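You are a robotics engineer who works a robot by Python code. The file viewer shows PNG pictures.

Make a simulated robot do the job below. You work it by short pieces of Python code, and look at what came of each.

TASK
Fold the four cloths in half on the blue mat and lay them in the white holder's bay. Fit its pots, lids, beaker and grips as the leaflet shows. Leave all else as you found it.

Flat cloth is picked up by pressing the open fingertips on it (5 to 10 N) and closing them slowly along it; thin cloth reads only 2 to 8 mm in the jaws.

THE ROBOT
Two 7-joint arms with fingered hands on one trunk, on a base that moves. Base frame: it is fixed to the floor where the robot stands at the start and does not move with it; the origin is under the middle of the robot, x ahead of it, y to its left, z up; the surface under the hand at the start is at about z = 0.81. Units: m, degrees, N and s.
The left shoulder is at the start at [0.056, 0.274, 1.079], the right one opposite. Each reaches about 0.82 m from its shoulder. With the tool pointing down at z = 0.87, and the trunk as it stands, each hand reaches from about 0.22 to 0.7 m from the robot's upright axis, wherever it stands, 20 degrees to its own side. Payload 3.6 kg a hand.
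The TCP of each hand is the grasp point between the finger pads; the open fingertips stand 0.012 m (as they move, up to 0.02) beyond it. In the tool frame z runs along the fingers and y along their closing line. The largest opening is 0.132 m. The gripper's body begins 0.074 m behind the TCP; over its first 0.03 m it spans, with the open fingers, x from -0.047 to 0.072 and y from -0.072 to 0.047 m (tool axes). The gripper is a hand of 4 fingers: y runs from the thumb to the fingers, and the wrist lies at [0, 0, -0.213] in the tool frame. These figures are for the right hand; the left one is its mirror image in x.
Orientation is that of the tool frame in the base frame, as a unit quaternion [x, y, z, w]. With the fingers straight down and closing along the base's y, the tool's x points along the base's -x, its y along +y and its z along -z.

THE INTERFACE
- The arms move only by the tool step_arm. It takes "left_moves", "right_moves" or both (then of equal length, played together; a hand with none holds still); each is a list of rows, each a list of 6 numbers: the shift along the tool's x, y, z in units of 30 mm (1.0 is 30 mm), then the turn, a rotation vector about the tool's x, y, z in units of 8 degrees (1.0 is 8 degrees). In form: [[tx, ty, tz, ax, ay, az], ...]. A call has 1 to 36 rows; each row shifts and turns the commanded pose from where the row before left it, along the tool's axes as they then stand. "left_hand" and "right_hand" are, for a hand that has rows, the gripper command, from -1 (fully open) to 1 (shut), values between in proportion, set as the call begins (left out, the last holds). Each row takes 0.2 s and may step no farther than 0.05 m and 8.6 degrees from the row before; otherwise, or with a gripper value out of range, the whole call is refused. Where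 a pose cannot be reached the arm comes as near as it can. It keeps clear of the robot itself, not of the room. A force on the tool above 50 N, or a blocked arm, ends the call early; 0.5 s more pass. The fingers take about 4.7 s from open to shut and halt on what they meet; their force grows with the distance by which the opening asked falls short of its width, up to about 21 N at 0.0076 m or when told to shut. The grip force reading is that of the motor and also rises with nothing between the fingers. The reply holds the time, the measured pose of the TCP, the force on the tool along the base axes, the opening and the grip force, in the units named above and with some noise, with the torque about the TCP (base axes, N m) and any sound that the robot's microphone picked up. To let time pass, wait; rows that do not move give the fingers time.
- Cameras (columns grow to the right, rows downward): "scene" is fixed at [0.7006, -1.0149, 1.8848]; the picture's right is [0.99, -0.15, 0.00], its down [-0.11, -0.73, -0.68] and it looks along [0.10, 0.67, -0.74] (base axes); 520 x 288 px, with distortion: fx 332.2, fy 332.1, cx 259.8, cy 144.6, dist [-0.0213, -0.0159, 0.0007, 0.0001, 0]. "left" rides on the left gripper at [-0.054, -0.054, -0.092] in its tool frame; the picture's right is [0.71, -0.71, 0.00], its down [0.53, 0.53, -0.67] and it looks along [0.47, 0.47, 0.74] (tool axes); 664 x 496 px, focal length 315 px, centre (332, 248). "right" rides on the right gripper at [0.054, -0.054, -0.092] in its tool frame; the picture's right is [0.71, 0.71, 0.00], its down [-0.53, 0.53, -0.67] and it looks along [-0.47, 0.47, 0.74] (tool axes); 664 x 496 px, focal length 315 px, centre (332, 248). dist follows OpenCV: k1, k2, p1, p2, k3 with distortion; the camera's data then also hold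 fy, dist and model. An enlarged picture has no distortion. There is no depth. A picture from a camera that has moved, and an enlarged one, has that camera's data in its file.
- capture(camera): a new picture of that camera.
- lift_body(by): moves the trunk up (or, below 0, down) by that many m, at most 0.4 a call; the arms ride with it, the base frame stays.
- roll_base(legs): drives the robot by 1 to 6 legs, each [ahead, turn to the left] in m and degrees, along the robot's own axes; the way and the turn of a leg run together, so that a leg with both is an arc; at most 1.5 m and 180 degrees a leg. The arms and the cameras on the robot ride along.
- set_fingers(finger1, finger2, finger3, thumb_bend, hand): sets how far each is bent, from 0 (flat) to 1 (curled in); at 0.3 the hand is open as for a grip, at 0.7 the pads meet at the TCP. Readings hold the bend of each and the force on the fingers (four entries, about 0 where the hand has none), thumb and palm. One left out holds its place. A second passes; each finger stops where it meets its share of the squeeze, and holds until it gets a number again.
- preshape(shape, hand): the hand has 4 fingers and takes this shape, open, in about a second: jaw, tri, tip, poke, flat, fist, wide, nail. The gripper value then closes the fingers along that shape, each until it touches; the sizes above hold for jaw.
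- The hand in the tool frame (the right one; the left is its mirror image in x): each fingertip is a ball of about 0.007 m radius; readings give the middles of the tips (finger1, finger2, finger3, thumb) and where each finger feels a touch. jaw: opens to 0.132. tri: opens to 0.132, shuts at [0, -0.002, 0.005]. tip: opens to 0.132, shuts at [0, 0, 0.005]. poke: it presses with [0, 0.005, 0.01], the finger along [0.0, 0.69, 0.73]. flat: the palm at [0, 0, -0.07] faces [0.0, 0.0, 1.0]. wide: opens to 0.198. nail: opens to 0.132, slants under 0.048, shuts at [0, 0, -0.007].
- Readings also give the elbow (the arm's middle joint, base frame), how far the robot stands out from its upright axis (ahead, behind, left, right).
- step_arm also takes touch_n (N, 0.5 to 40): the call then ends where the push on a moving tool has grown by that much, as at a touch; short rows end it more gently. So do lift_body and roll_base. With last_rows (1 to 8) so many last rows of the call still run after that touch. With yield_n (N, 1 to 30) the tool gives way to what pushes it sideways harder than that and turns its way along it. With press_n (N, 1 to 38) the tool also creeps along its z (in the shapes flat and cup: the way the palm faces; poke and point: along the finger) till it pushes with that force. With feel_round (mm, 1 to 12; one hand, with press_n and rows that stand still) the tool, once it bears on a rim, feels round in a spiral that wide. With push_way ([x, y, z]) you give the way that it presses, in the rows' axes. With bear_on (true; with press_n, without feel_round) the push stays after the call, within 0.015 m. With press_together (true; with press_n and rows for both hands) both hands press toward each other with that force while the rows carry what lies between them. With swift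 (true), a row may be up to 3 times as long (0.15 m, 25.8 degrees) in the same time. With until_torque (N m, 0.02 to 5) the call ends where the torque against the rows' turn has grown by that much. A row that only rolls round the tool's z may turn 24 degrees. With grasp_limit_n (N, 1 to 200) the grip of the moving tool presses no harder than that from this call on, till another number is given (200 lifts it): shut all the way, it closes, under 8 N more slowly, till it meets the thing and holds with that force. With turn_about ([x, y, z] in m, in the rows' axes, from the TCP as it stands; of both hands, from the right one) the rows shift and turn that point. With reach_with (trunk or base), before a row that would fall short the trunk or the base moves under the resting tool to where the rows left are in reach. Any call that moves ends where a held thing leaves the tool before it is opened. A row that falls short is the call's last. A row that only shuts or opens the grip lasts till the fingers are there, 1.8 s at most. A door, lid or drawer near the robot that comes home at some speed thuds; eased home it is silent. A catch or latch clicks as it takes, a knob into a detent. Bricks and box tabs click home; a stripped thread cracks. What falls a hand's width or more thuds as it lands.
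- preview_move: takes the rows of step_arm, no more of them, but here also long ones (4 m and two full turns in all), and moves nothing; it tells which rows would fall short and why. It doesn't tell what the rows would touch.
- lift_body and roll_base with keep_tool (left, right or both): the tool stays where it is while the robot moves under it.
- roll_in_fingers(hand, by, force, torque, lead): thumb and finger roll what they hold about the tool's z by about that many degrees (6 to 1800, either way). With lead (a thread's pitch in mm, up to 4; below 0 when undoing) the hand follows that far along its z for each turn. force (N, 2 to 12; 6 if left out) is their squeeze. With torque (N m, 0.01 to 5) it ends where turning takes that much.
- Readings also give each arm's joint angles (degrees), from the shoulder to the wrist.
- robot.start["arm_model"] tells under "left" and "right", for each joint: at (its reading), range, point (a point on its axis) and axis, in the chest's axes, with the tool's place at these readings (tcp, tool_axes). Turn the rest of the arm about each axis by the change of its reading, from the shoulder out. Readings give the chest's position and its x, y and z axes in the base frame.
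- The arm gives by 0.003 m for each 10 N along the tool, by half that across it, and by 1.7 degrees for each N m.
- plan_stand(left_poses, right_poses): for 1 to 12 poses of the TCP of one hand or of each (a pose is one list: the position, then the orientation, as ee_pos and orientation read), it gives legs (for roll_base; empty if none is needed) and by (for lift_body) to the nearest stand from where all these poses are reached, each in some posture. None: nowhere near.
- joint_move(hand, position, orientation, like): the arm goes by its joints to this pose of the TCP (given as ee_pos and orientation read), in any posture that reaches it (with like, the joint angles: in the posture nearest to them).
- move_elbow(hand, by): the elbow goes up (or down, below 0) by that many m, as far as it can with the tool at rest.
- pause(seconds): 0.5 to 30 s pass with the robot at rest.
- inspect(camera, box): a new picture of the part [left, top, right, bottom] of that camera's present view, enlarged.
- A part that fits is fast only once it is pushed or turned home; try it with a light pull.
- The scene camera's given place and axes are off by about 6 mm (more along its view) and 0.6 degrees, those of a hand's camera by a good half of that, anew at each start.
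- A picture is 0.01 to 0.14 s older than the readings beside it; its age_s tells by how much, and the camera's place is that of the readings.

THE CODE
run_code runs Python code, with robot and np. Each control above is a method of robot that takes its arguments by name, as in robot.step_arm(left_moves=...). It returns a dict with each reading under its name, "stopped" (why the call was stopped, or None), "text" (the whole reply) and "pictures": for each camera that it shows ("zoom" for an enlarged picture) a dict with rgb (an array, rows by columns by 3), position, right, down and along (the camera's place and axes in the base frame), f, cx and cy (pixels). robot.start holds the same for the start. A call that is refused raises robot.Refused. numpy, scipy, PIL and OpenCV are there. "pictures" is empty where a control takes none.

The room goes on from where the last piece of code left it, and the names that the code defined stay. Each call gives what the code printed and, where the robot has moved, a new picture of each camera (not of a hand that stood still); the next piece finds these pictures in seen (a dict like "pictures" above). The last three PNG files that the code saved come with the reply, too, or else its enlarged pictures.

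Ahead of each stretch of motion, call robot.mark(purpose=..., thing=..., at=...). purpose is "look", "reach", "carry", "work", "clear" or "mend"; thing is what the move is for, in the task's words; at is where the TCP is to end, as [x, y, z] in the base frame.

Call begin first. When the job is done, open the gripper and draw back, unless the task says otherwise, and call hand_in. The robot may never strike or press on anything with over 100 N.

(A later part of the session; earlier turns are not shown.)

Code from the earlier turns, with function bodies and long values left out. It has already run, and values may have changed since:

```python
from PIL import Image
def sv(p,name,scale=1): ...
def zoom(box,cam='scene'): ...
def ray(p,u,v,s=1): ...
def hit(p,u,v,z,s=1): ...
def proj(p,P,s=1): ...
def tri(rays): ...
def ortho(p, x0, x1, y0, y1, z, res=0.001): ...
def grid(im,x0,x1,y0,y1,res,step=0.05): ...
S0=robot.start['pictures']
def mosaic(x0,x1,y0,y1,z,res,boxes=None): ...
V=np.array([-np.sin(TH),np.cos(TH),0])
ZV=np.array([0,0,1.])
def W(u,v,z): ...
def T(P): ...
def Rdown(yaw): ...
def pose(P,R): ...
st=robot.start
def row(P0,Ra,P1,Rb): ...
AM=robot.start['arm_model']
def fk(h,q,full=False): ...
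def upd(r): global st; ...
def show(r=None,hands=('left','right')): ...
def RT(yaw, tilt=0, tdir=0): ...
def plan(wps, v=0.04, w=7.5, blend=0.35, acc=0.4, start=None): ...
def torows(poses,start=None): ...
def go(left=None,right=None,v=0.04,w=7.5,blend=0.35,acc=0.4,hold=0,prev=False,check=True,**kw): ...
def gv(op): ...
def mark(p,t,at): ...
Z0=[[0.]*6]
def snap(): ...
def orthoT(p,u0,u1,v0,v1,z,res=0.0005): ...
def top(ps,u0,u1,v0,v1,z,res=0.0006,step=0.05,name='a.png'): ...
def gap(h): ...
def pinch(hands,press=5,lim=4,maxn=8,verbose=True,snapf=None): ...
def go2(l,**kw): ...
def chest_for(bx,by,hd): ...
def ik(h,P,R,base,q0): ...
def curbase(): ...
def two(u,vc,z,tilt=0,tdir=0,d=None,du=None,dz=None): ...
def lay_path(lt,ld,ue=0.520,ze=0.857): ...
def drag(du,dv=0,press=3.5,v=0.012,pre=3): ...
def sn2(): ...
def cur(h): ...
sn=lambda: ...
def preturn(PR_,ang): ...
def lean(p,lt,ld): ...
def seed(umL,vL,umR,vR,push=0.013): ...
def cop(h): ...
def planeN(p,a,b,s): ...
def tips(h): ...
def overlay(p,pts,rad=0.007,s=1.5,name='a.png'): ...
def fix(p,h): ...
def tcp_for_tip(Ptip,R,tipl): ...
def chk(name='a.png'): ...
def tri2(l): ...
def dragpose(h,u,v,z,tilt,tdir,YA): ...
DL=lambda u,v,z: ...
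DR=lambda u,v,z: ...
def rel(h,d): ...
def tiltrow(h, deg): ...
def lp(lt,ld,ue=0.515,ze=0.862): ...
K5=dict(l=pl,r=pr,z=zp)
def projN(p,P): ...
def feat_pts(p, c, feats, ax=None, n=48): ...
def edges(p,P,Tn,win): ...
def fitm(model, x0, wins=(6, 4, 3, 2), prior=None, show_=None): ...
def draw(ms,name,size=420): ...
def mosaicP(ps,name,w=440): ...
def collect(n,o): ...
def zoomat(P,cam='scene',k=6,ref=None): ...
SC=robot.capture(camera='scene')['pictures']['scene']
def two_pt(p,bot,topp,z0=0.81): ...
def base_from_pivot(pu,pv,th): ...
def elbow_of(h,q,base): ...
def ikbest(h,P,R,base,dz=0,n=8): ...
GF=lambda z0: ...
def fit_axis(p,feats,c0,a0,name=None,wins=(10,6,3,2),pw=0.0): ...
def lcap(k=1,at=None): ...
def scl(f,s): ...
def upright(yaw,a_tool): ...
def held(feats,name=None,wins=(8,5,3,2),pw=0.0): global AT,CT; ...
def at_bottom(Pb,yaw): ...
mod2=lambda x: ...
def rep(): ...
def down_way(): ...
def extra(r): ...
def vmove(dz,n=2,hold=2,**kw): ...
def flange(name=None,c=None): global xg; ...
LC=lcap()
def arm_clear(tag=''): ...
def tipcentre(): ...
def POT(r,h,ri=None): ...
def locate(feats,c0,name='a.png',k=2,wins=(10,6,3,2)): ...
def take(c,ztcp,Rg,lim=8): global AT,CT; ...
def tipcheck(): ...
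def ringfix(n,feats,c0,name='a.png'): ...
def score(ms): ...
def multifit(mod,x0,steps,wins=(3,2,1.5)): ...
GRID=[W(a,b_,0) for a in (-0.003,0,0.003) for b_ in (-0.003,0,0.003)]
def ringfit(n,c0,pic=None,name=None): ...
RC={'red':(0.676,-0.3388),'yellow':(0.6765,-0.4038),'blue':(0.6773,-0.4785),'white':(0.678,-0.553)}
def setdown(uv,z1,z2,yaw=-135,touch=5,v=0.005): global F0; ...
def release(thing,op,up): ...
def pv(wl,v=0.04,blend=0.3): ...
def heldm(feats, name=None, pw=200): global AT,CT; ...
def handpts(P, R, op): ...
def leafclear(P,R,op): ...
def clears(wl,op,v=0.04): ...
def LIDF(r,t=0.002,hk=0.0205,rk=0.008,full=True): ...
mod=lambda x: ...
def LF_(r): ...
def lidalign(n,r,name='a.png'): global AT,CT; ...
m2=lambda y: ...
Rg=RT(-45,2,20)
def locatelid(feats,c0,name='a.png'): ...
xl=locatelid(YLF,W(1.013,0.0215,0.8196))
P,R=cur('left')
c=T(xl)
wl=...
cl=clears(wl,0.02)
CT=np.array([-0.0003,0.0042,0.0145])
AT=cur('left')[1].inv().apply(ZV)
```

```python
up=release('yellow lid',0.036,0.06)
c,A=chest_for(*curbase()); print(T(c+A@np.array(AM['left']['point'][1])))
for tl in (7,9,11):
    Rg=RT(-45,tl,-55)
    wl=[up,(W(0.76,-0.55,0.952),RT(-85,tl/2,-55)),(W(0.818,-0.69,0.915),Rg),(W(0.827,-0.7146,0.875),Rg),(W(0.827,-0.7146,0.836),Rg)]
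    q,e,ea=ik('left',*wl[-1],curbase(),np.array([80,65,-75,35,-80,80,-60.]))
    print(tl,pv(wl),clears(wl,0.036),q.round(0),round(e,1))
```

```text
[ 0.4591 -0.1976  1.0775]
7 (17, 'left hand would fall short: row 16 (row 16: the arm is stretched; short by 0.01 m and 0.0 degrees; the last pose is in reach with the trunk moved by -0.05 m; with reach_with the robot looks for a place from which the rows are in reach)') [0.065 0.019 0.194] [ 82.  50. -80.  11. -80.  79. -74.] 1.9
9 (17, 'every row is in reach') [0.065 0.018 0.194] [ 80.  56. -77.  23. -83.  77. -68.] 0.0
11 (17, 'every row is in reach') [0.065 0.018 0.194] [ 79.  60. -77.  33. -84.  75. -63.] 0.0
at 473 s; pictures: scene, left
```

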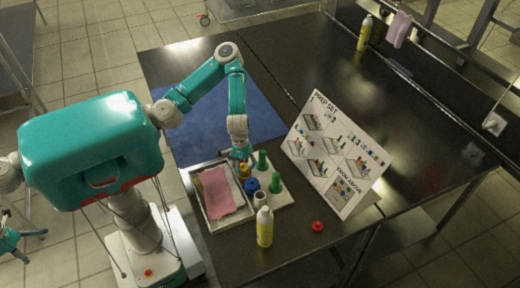

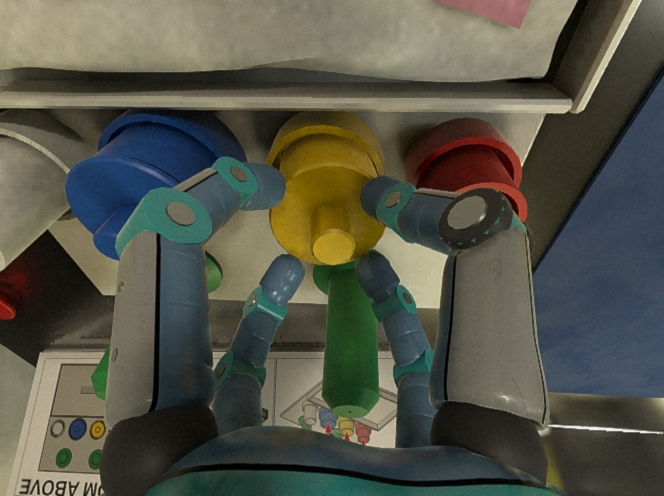

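```python
Rg=RT(-45,10,-55)
wl=[up,(W(0.76,-0.55,0.952),RT(-85,5,-55)),(W(0.815,-0.685,0.915),Rg),(W(0.825,-0.712,0.872),Rg)]
mark('reach','red lid',W(0.827,-0.7146,0.8375))
r=go(left=wl,v=0.035,w=8.2,blend=0.3,left_hand=gv(0.032)); show(hands=('left',)); arm_clear()
RLF=LF_(0.020)
xl=locatelid(RLF,W(0.827,-0.7146,0.8196))
```

```text
STOPPED stopped in row 3 (left hand): the held thing left the tool; the commanded pose is now the measured one
t 474.2 stopped stopped in row 3 (left hand): the held thing left the tool; the commanded pose is now the measured one base [0.2211, -0.1216, -67.3] chest [0.2263, -0.1364, 1.0534]
  left T [ 0.6759 -0.4013  0.9223] z [ 0.035 -0.061 -0.998] y [ 0.711 -0.7    0.068] F [ 0.4 -0.5  0. ] op 0.0317 gf 0.1 q [75.8, 123.9, -72.1, 134.0, -74.0, 75.9, -113.7]
 elbow [ 0.741 -0.111  1.185] wrist [ 0.668 -0.388  1.135] forearm axis to can axis 0.318
lid at [ 0.8328 -0.7185  0.8189] 0.55
at 474 s; pictures: scene, left, a.png
```

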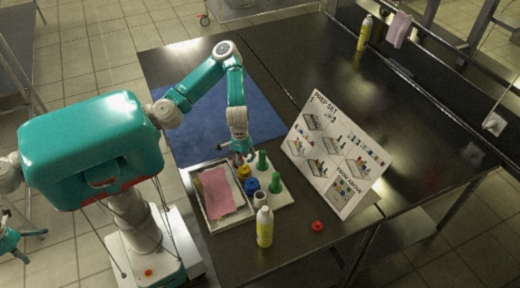

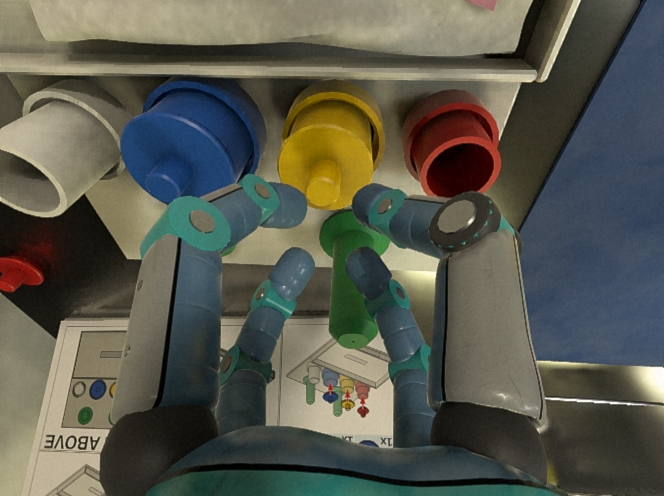

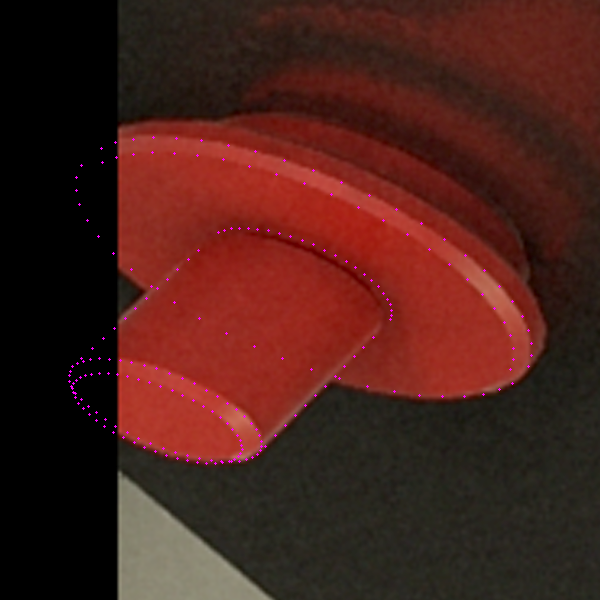

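```python
p=lcap(3,W(*RC['yellow'],0.865)); s_=zoomat(W(0.677,-0.42,0.865),ref=SC,k=7)
lf=[('front',0.024,0.0),('front',0.023,0.0011),('back',0.024,0),('all',0.008,0.0184),('all',0.007,0.0194),('front',0.008,0.0011)]
c,a,e,k=fit_axis(p,lf,W(0.677,-0.4035,0.870),ZV,None,(4,2,1)); print(T(c).round(4),T(a).round(4),e)
sv(p,'a.png',1.5); sv(s_,'b.png',2.2)
```

```text
[ 0.6767 -0.4042  0.8707] [-0.0023 -0.0076  1.    ] 0.3876699142551736
at 474 s; pictures: a.png, b.png
```

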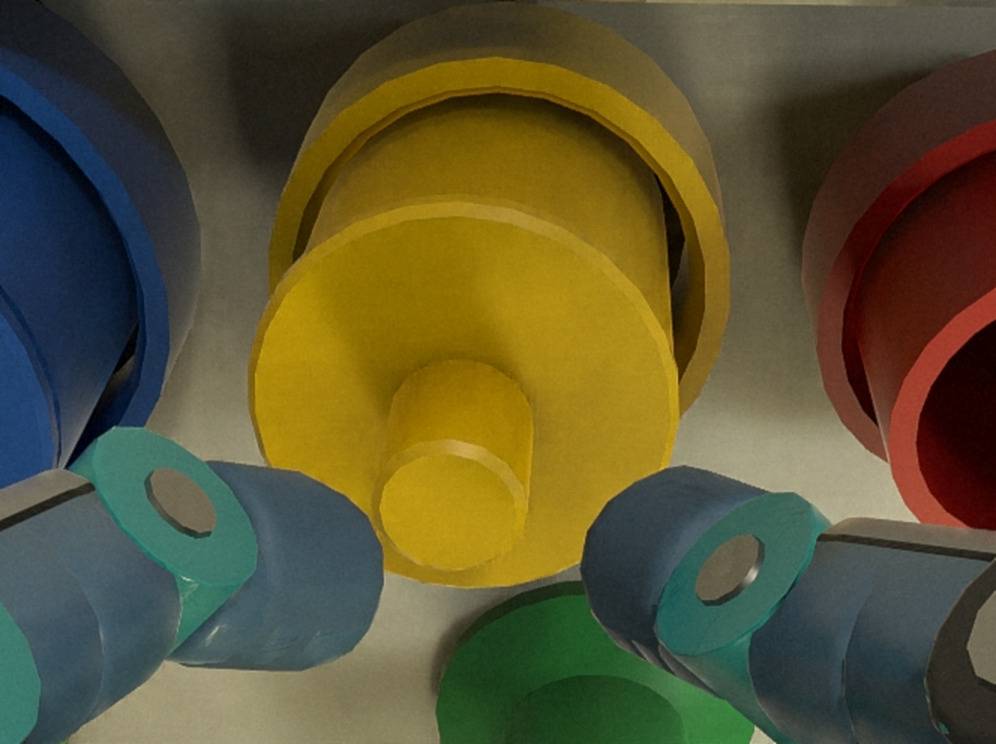

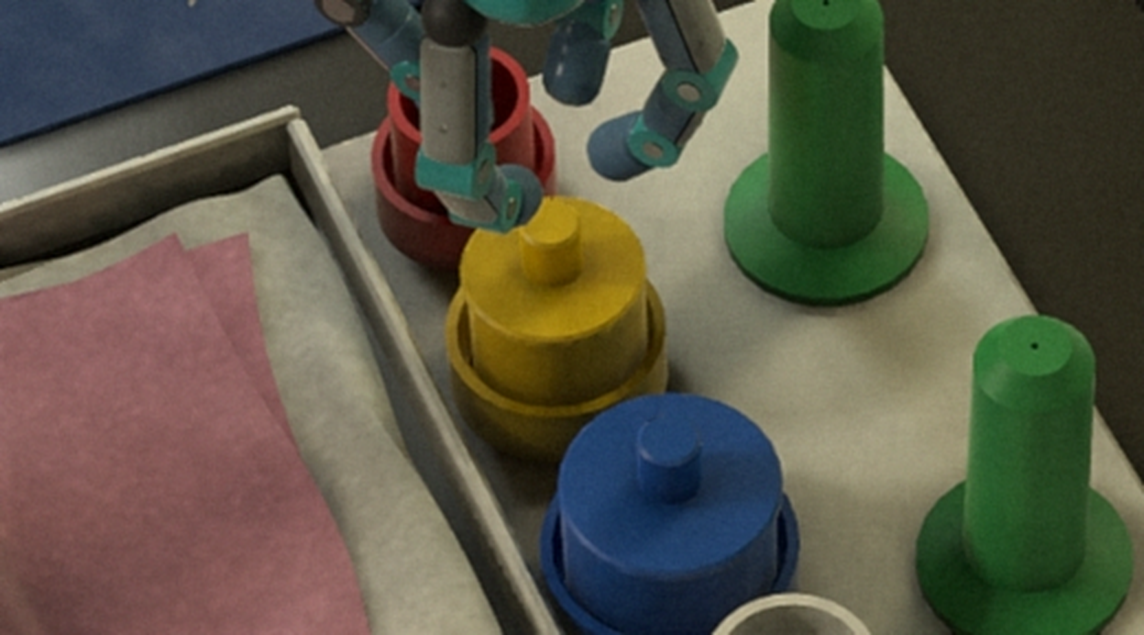

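```python
P,R=cur('left')
wl=[(P+ZV*0.028-V*0.01,R),(W(0.76,-0.55,0.955),RT(-85,5,-55)),(W(0.815,-0.685,0.915),Rg),(W(0.825,-0.712,0.872),Rg)]
print(clears(wl,0.032))
mark('reach','red lid',W(0.827,-0.7146,0.8375))
r=go(left=wl,v=0.035,w=8.2,blend=0.3); show(hands=('left',)); arm_clear()
xl=locatelid(RLF,W(0.828,-0.715,0.8196))
```

```text
[0.066 0.022 0.207]
t 477.7 stopped None base [0.2211, -0.1216, -67.3] chest [0.2264, -0.1367, 1.0531]
  left T [ 0.8249 -0.7124  0.8715] z [ 0.099 -0.143 -0.985] y [ 0.711  0.703 -0.031] F [ 0.5 -0.5  0. ] op 0.0323 gf 0.0 q [81.1, 60.9, -72.0, 33.0, -88.6, 80.6, -63.1]
 elbow [ 0.687 -0.416  1.08 ] wrist [ 0.804 -0.682  1.081] forearm axis to can axis 0.164
lid at [ 0.8271 -0.7149  0.8188] 0.73
at 478 s; pictures: scene, left, a.png
```

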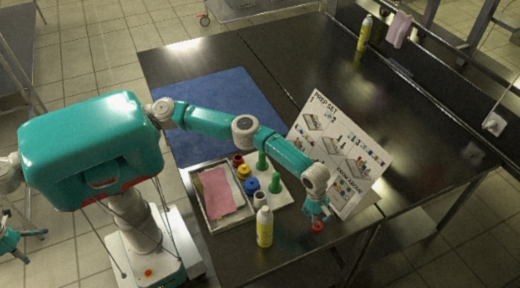

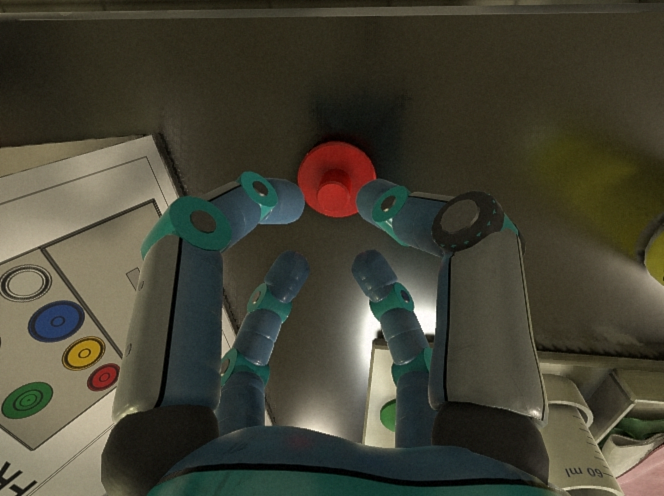

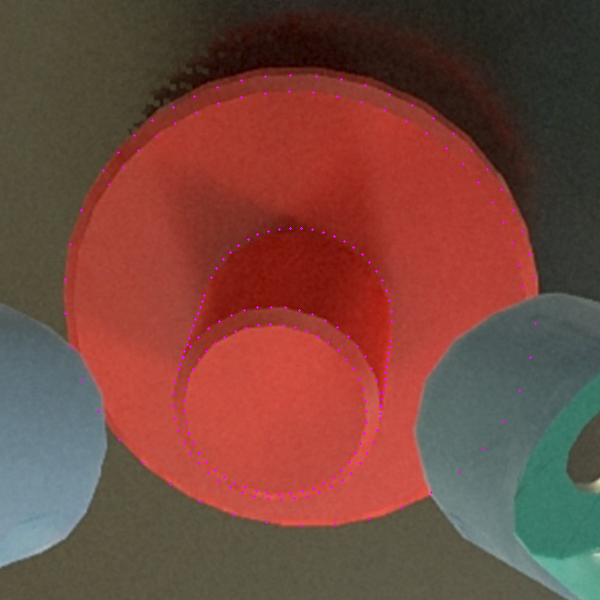

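```python
sh=Rg.apply([0,0,0.005]); sh[2]=0
take(xl-sh,0.8365,Rg,lim=10); show(hands=('left',))
P,R=cur('left'); tc=tipcentre(); AT=R.inv().apply(ZV)
def lidheld(r,name='b.png'):
    global CT,AT
    P,R=cur('left'); c0=P+R.apply(CT); a0=R.apply(AT); p=lcap(2.5,c0)
    lf=[('front',r+0.001,-0.0022),('front',r+0.001,0.0),('front',r,0.0011),('back',r+0.001,0),('all',0.008,0.0184),('all',0.007,0.0194)]
    best=None
    for d in [R.apply([a_+b_,a_-b_,z_]) for a_ in (-.0012,0,.0012) for b_ in (-.001,0,.001) for z_ in (-.001,.001)]:
        c,a,e,k=fit_axis(p,lf,c0+d,a0,None,(3,1.5,1),60); sc=score([(p,c,lf,a)])
        if best is None or sc>best[0]: best=(sc,c,a)
    sc,c,a=best; print('lid',T(c).round(4),T(a).round(4),round(sc,2)); CT=R.inv().apply(c-P); AT=R.inv().apply(a); tipcheck(); draw([(p,c,lf,a)],name,size=600)
CT=tc+np.array([0.0018,0.0016,0])-AT*0.012
lidheld(0.019)
```

```text
opening 0.0099 10.2 [[-0.0104, 0.0004, 0.006], [-0.0004, 0.0115, 0.0055], [0.0122, 0.0001, 0.0054], [-0.0004, -0.0106, 0.0048]] [9.0, 7.8, 8.7, 0.1, 8.5, 0.0] [ 0.2 -1.1 -0.1]
t 480.4 stopped None base [0.2211, -0.1216, -67.3] chest [0.2264, -0.1367, 1.053]
  left T [ 0.8268 -0.7138  0.8373] z [ 0.102 -0.142 -0.985] y [ 0.705  0.708 -0.029] F [ 0.2 -1.1 -0.1] op 0.0099 gf 10.2 q [78.1, 58.6, -71.9, 30.3, -88.4, 77.3, -63.8]
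lid [ 0.8266 -0.7116  0.8197] [-0.0117  0.027   0.9996] 0.72
tips centre [0.0009 0.0004 0.0054] camera says [0.003  0.0017 0.0054]
at 480 s; pictures: scene, left, b.png
```

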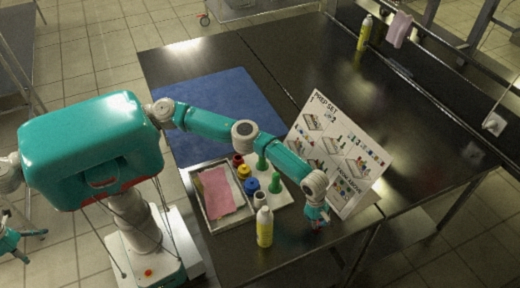

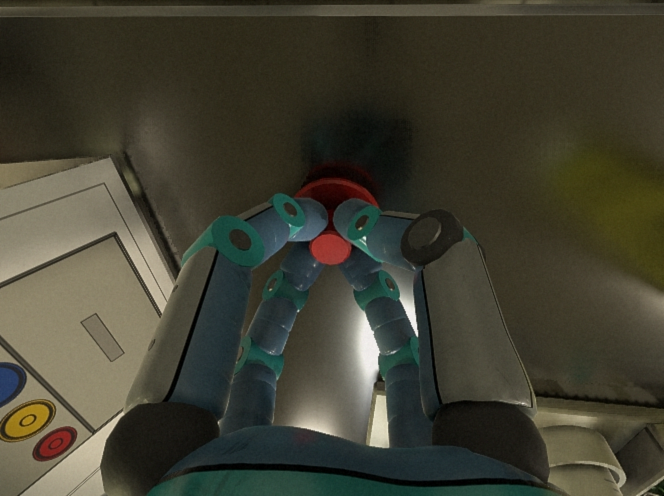

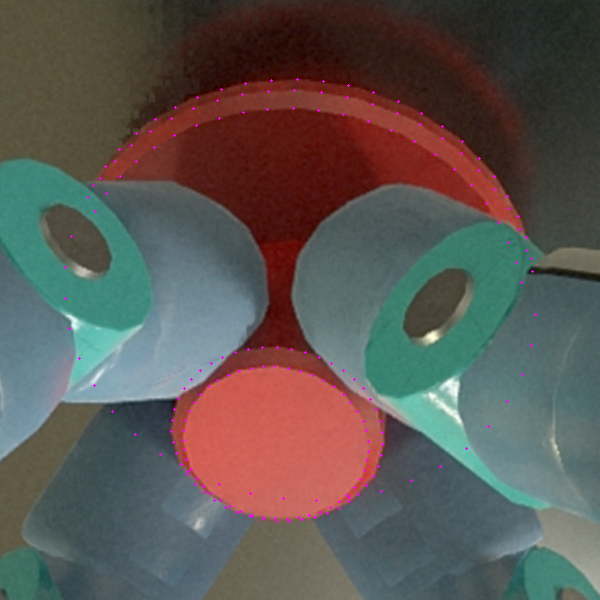

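```python
AT=cur('left')[1].inv().apply(ZV)
c=T(xl)
wl=[at_bottom(W(c[0]-0.004,c[1]+0.008,0.87),-45),at_bottom(W(0.765,-0.58,0.942),-70),at_bottom(W(0.685,-0.365,0.942),-130),at_bottom(W(*RC['red'],0.899),-135)]
cl=clears(wl,0.02); print(pv(wl+[at_bottom(W(*RC['red'],0.862),-135)]),cl)
assert cl[0]>0.02 and cl[1]>0.005
mark('carry','red lid',at_bottom(W(*RC['red'],0.870),-135)[0])
r=go(left=wl,v=0.04,w=8.2,acc=0.3,blend=0.3); show(hands=('left',))
xpot,clid,dsc=lidalign('red',0.019); print(CT,AT)
```

```text
(17, 'every row is in reach') [0.075 0.029 0.197]
t 484.1 stopped None base [0.2211, -0.1216, -67.3] chest [0.2264, -0.1363, 1.0535]
  left T [ 0.6735 -0.3379  0.9163] z [-0.147 -0.105 -0.983] y [ 0.705 -0.709 -0.03 ] F [ 0.8 -0.5  0. ] op 0.0097 gf 10.0 q [75.2, 140.5, -81.1, 136.8, -62.0, 67.4, -134.0]
lid [ 0.6754 -0.3377  0.8985] [0.0375 0.0187 0.9991] 0.7
tips centre [0.0009 0.0004 0.0054] camera says [0.003  0.0015 0.0054]
pot rim (hand) [ 0.6769 -0.3396  0.8663] 0.66
   along ray [array([ 0.677 , -0.3396,  0.866 ]), array([ 0.6761, -0.3394,  0.868 ])]
lid (scene) [ 0.6742 -0.3371  0.8985] 0.5
pot (scene) [ 0.676  -0.3387  0.8663] 0.74
move by: hand [ 0.0015 -0.0019 -0.0322] scene [ 0.0018 -0.0016  0.    ]
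[0.0046 0.0017 0.0172] [-0.1392 -0.0168 -0.9901]
at 484 s; pictures: scene, left, a.png
```

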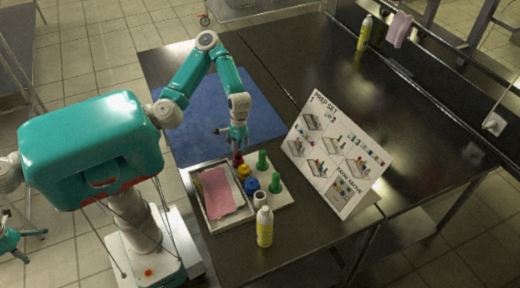

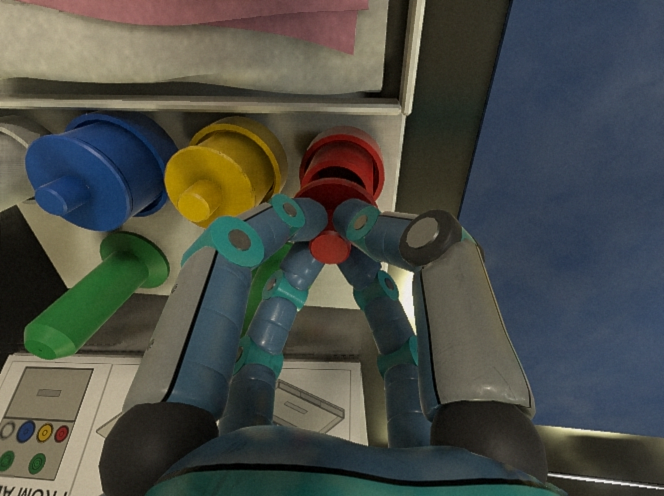

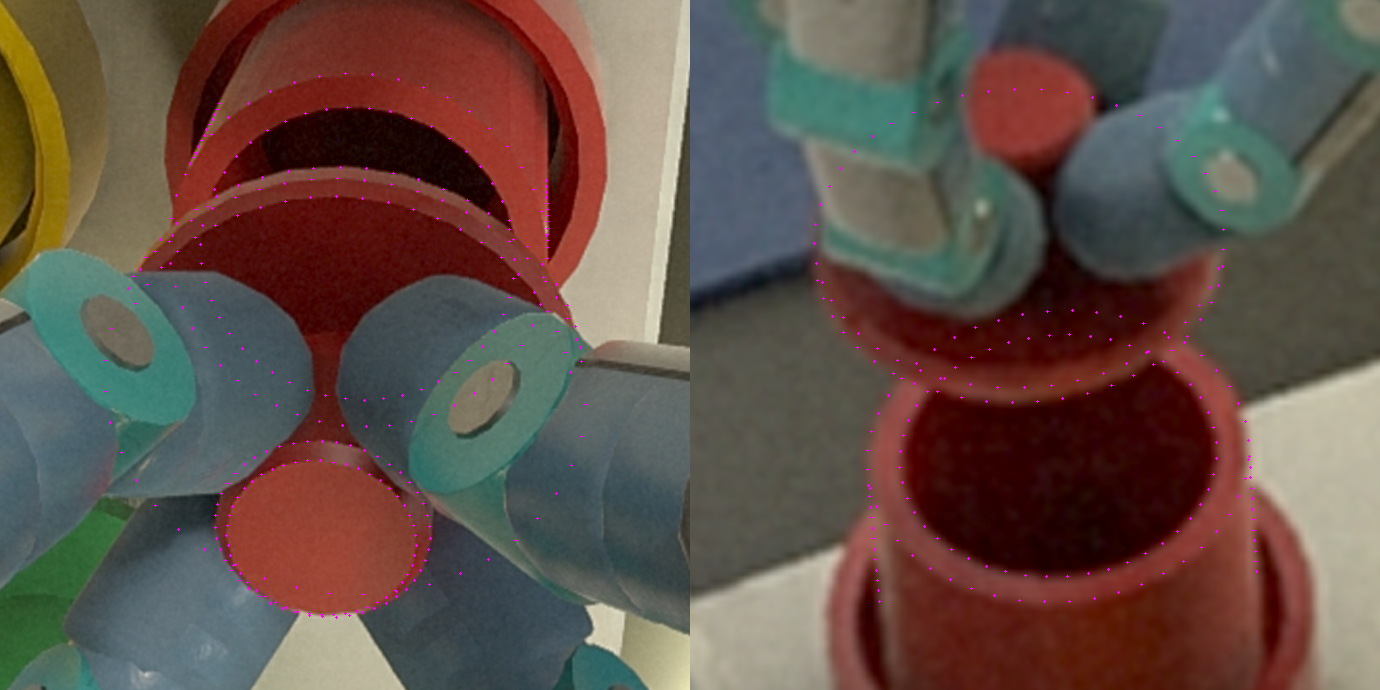

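```python
a_=AT+cur('left')[1].inv().apply(ZV); AT=a_/np.linalg.norm(a_)
mark('carry','red lid',at_bottom(W(0.677,-0.3395,0.869),-135)[0])
r=setdown((0.677,-0.3395),0.881,0.860,touch=8,v=0.0025)
show(hands=('left',))
sv(zoomat(W(*RC['red'],0.87),ref=SC,k=9),'b.png',2); sv(lcap(2.5,W(*RC['red'],0.86)),'a.png',1.5)
```

```text
STOPPED stopped in row 8 (left hand): the force on the tool changed by as much as was asked; the commanded pose now lies on the row's line, as far along as the tool got
bottom [ 0.6778 -0.3399  0.8693] dF [-0.6  0.3  3.4] [10.0, 9.3, 10.2, 0.1, 9.5, 0.0] [[-0.0104, 0.0004, 0.006], [-0.0006, 0.0106, 0.0053], [0.0122, 0.0001, 0.0054], [-0.0004, -0.0106, 0.0048]] []
[]
t 487.3 stopped stopped in row 8 (left hand): the force on the tool changed by as much as was asked; the commanded pose now lies on the row's line, as far along as the tool got base [0.2211, -0.1216, -67.3] chest [0.226, -0.1362, 1.053]
  left T [ 0.6755 -0.3403  0.887 ] z [-0.125 -0.089 -0.988] y [ 0.704 -0.71  -0.025] F [ 0.2 -0.1  3.1] op 0.0097 gf 9.9 q [71.7, 137.6, -83.9, 137.7, -67.4, 62.1, -131.7]
at 488 s; pictures: scene, left, b.png, a.png
```

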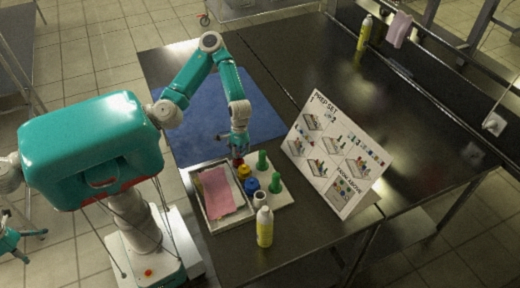

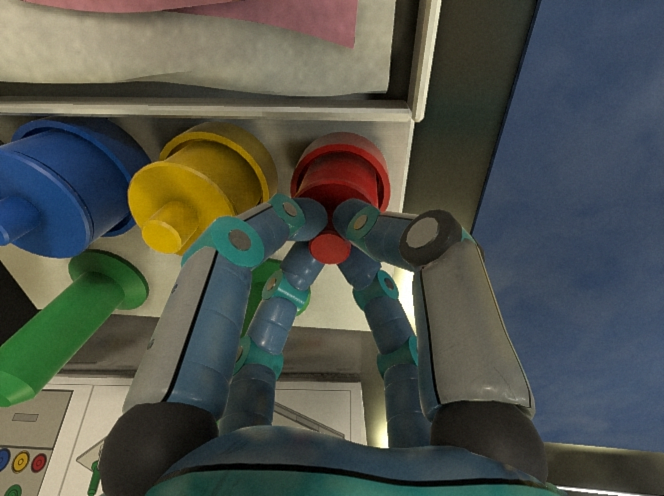

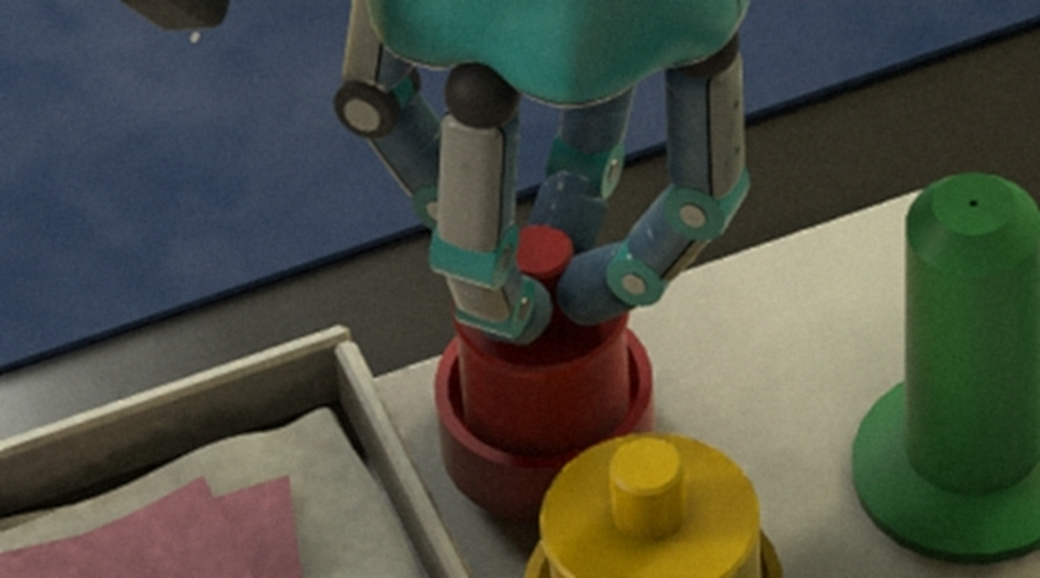

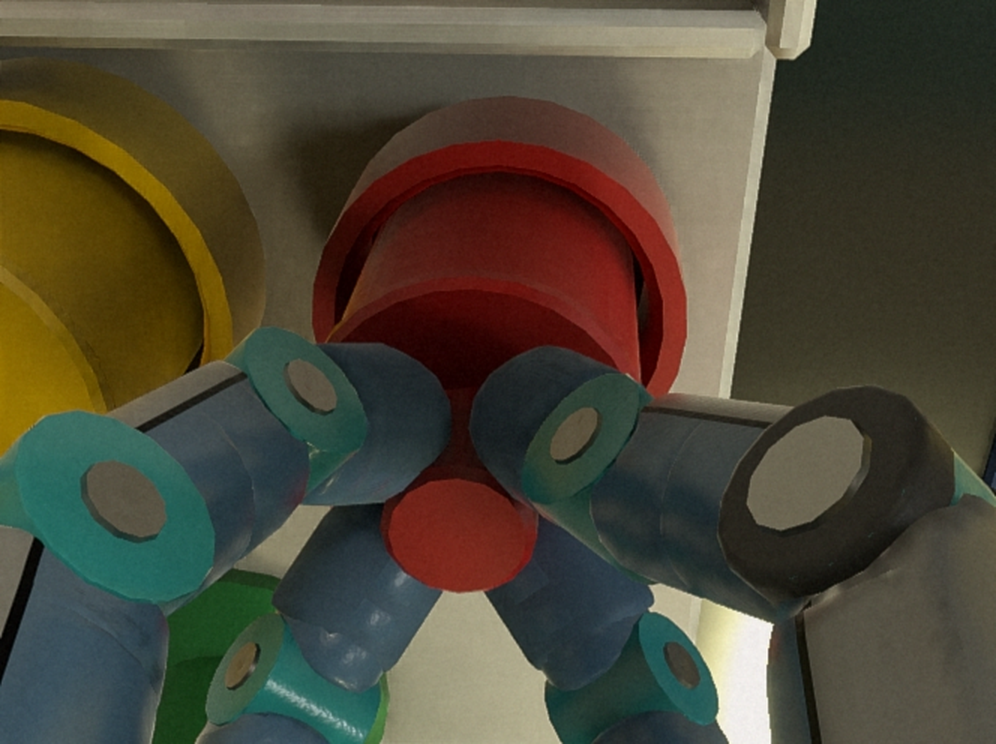

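```python
P,R=cur('left')
end=(W(0.42,-0.52,1.0),RT(-135,8,-60))
wl=[(P+ZV*0.065,R),(W(0.58,-0.44,0.985),RT(-135,4,-100)),end]
print(pv(wl),clears(wl[1:],0.13))
mark('clear','red lid',end[0])
r=upd(robot.step_arm(left_moves=Z0,left_hand=gv(0.036)))
r=go(left=wl,v=0.035,blend=0.3,left_hand=-1); show()
ZF1=zoom([185,135,300,225],'scene'); sv(ZF1,'a.png',2.4)
ZF2=zoomat(W(0.70,-0.44,0.86),ref=SC,k=4.5); sv(ZF2,'b.png',2.4)
LZ=lcap(); sv(LZ,'c.png',1.8)
```

```text
(12, 'every row is in reach') [0.133 0.01  0.158]
t 493.9 stopped None base [0.2211, -0.1216, -67.3] chest [0.2264, -0.1367, 1.0541]
  left T [ 0.4202 -0.52    0.9999] z [ 0.065 -0.121 -0.991] y [ 0.704 -0.698  0.132] F [ 0.7 -0.8  0.1] op 0.131 gf 0.1 q [95.7, 63.7, -57.7, 124.7, -74.7, 101.4, -57.9]
  right T [-0.0735 -0.5129  0.9594] z [ 0.032 -0.083 -0.996] y [ 0.628 -0.774  0.085] F [-0.5 -0.2 -0.1] op 0.0328 gf 0.1 q [76.1, 91.2, -45.7, 141.8, 110.1, -91.4, 39.5]
at 494 s; pictures: scene, left, a.png, b.png, c.png
```

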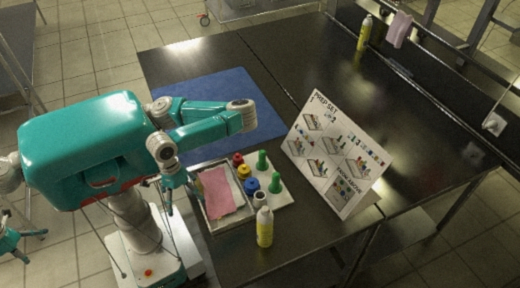

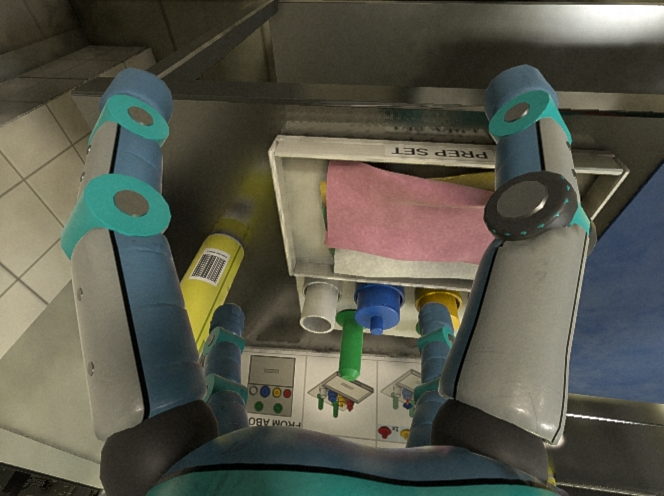

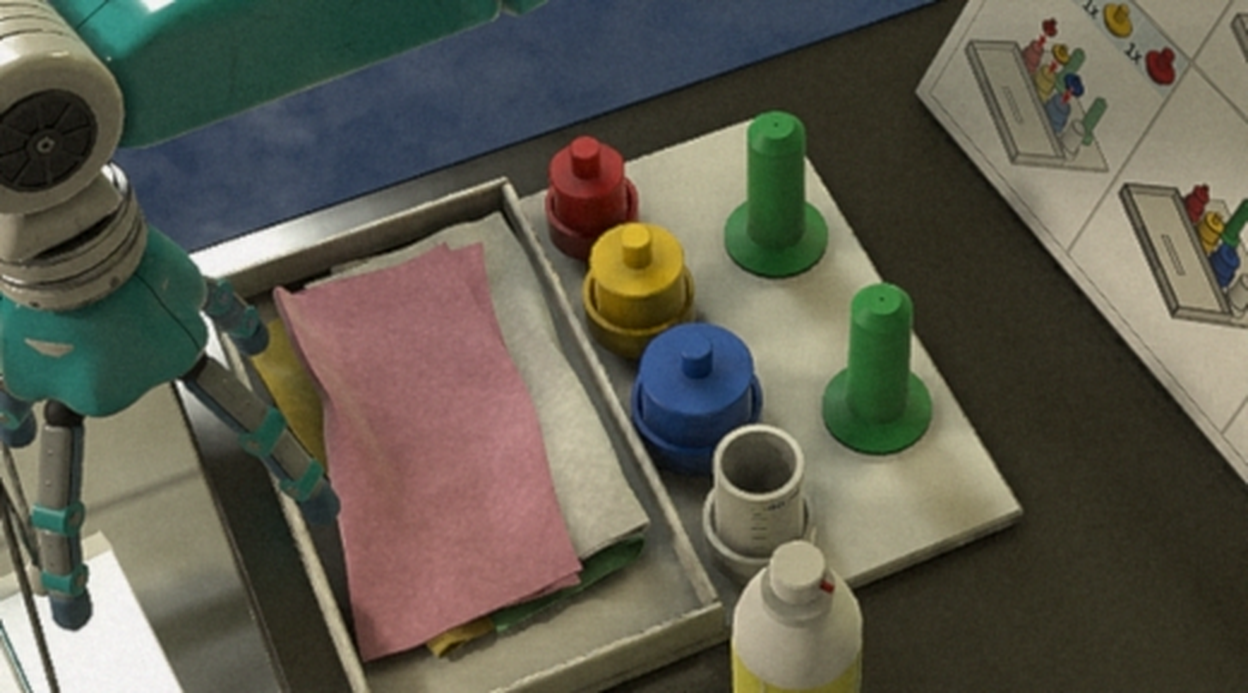

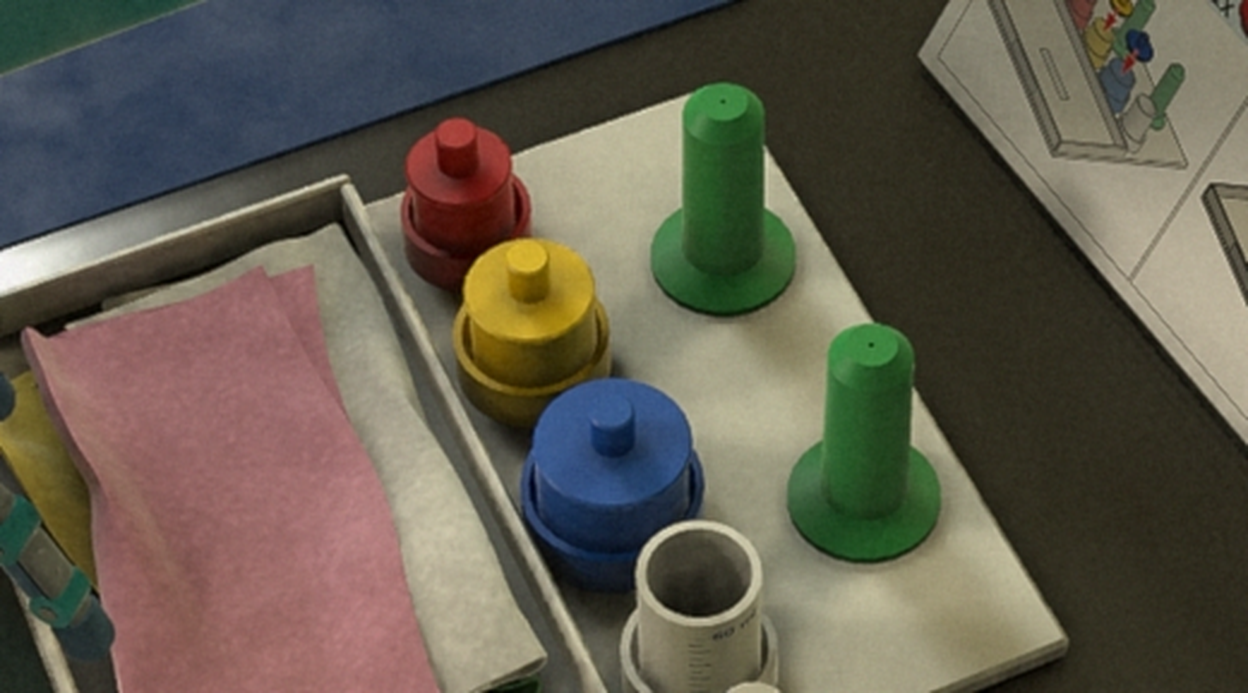

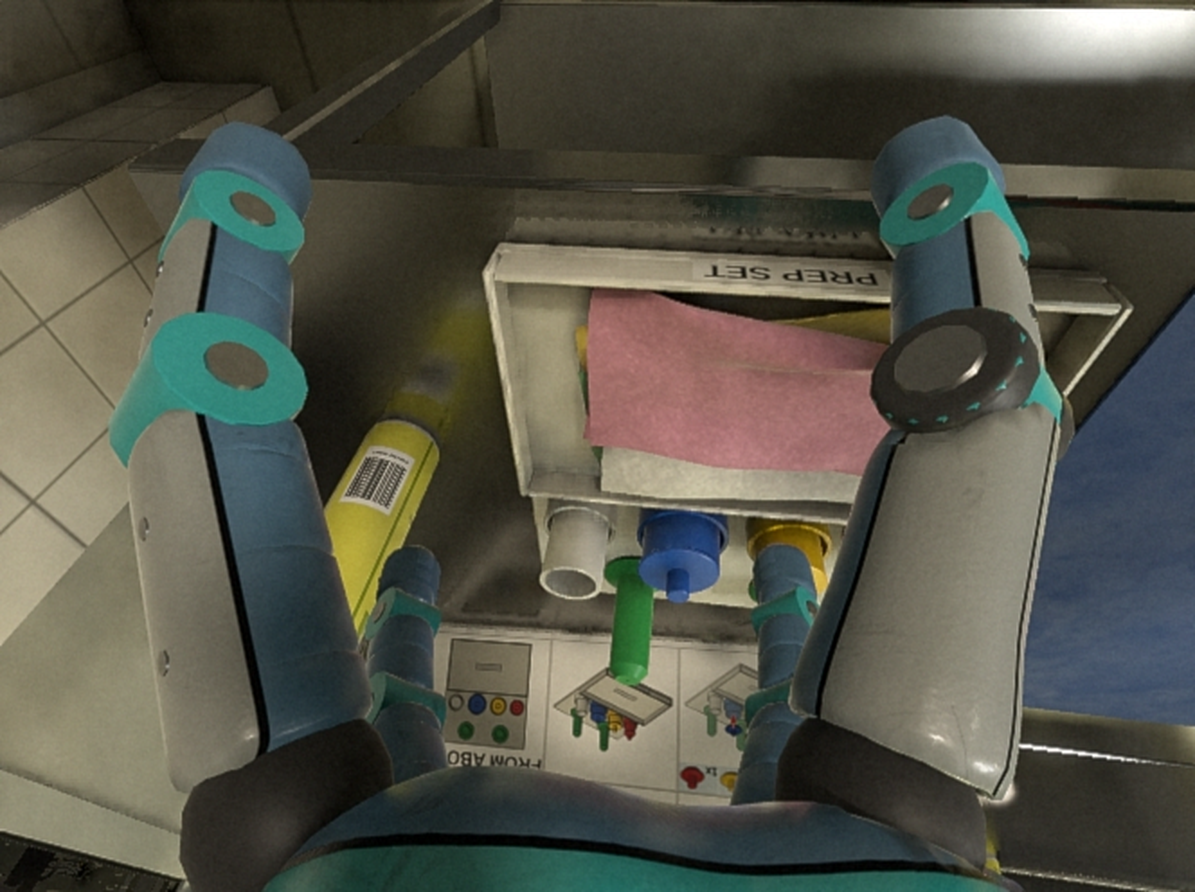

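```python
def height_at(uv,feats,z0,name):
    s_=zoomat(W(*uv,z0),ref=SC); m=lambda x:[(s_,[x[0],x[1],z0],feats)]
    x,sc=multifit(m,W(*uv,0)[:2],[g[:2] for g in GRID],wins=(3,2,1.5)); o,d=ray(s_,*proj(s_,[*x,z0])); c=W(*uv,0)[:2]
    t=((c-o[:2])@d[:2])/(d[:2]@d[:2]); X=o+d*t; print(name,'z',round(X[2],4),'side error',round(float(np.linalg.norm(X[:2]-c)),4),round(sc,2)); return m(x)
MS=[]
for n,uv in (('grip1',(0.7604,-0.3887)),('grip2',(0.7618,-0.5086))):
    MS+=height_at(uv,[('all',0.009,0)],0.915,n+' top'); MS+=height_at(uv,[('front',0.028,0)],0.825,n+' flange')
for n,r_ in (('red',0.02),('yellow',0.024),('blue',0.028)):
    MS+=height_at(RC[n],[('all',r_,0)],0.870,n+' lid')
draw(MS,'a.png',size=330)
now=robot.capture(camera='scene')['pictures']['scene']
s0=S0['scene'] if 'scene' in S0 else S0
Image.fromarray(np.vstack([s0['rgb'],now['rgb']]).astype(np.uint8)).resize((1040,1152),Image.LANCZOS).save('b.png')
top([zoomat(W(0.56,-0.45,0.83),ref=SC,k=4),LZ],0.45,0.68,-0.62,-0.28,0.838,res=0.0005,step=0.025,name='c.png')
```

```text
grip1 top z 0.9171 side error 0.0007 0.72
grip1 flange z 0.8266 side error 0.0 0.97
grip2 top z 0.9154 side error 0.0001 0.66
grip2 flange z 0.8249 side error 0.0005 0.96
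red lid z 0.8676 side error 0.0016 0.63
yellow lid z 0.8679 side error 0.0 0.76
blue lid z 0.8689 side error 0.001 0.69
at 494 s; pictures: a.png, b.png, c.png
```

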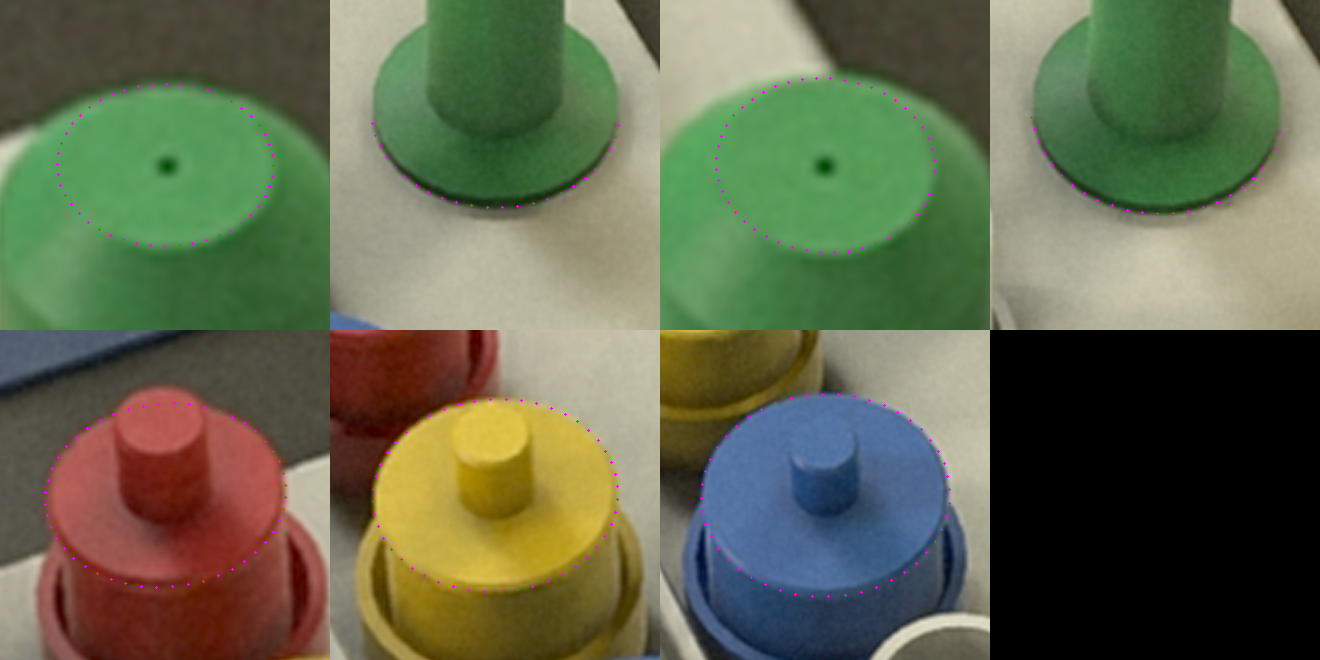

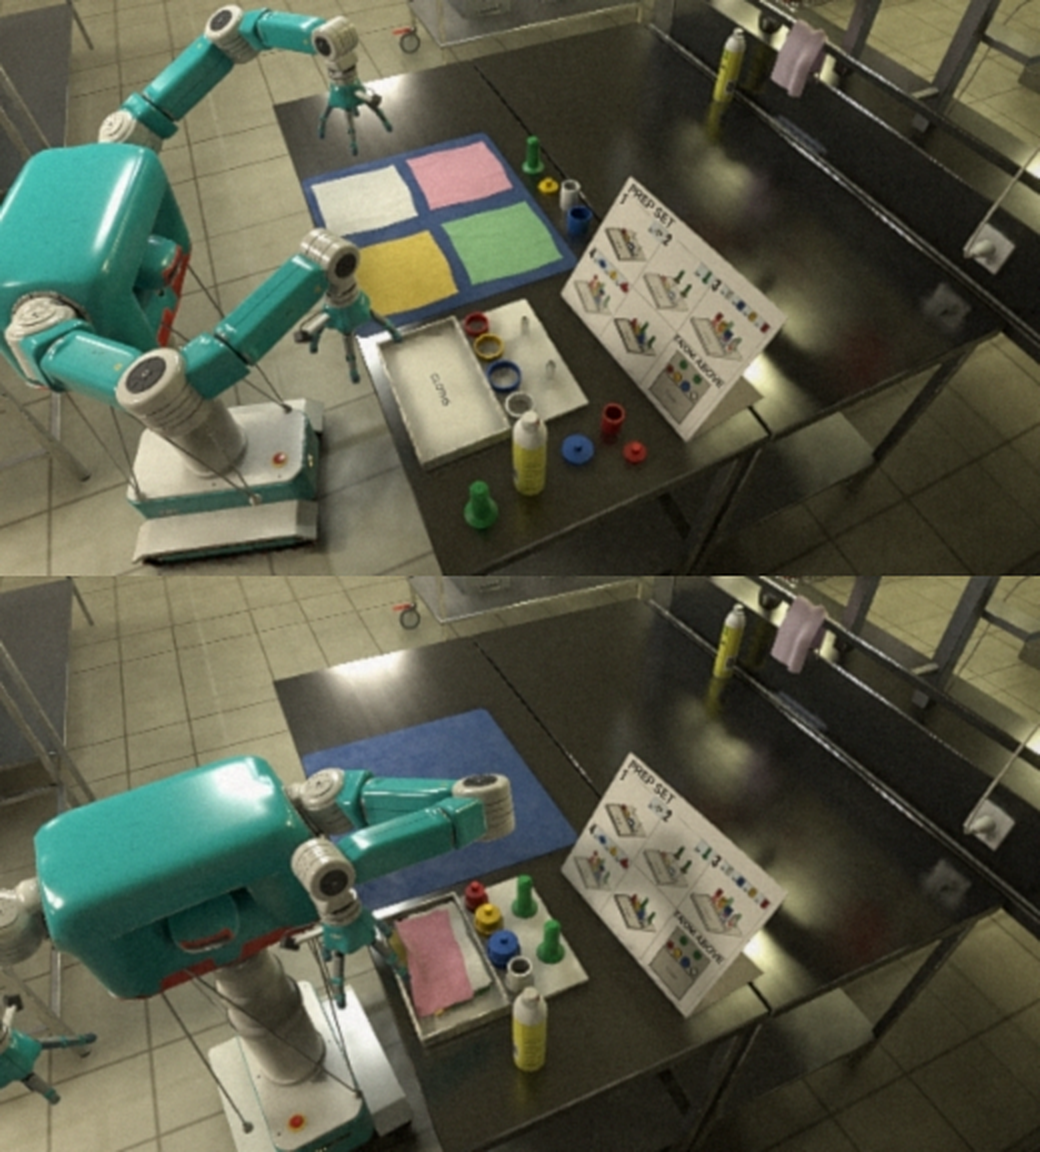

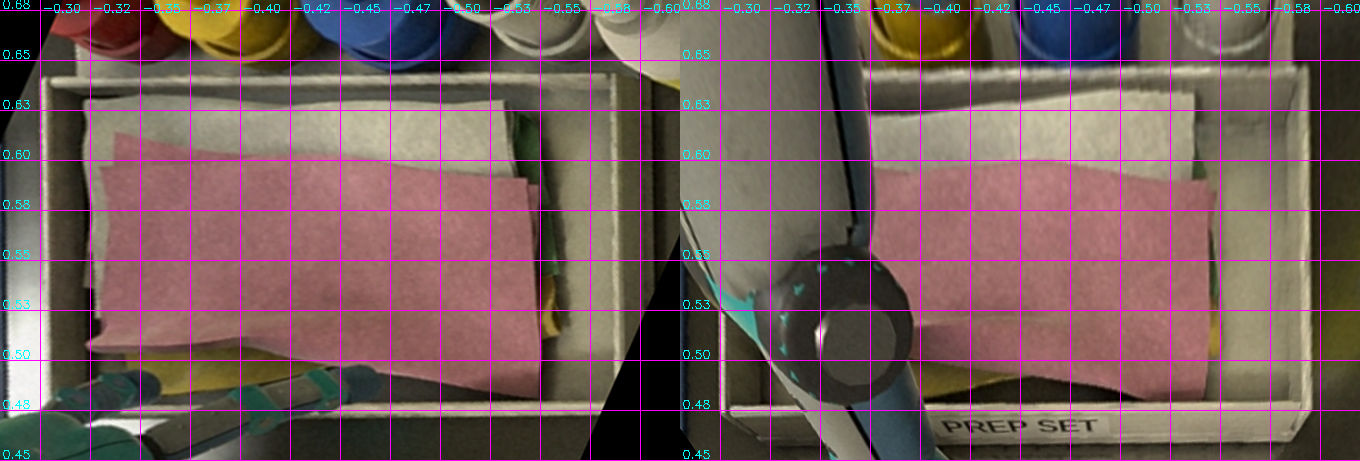

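```python
X,e=tri2([ray(fix(K5['l'],'left'),396,172,1.5),ray(ZF2,27,328,2.4)]); print('crease end',T(X).round(4),np.round(e,4))
X,e=tri2([ray(fix(LC,'left'),571,217,1.5),ray(ZF2,264,268,2.4)]); print('pink top corner',T(X).round(4),np.round(e,4))
X,e=tri2([ray(LC,583,287,1.5),ray(ZF2,346,182,2.4)]); print('wall corner',T(X).round(4),np.round(e,4))
sv(zoomat(W(0.53,-0.37,0.84),ref=SC,k=6),'a.png',2.4); sv(lcap(2.2,W(0.52,-0.42,0.84)),'b.png',1.6)
```

```text
crease end [ 0.5041 -0.3276  0.845 ] [0.0034 0.0034]
pink top corner [ 0.5983 -0.3226  0.8246] [0.0019 0.0019]
wall corner [ 0.6382 -0.3044  0.8323] [0.0044 0.0044]
at 494 s; pictures: a.png, b.png
```

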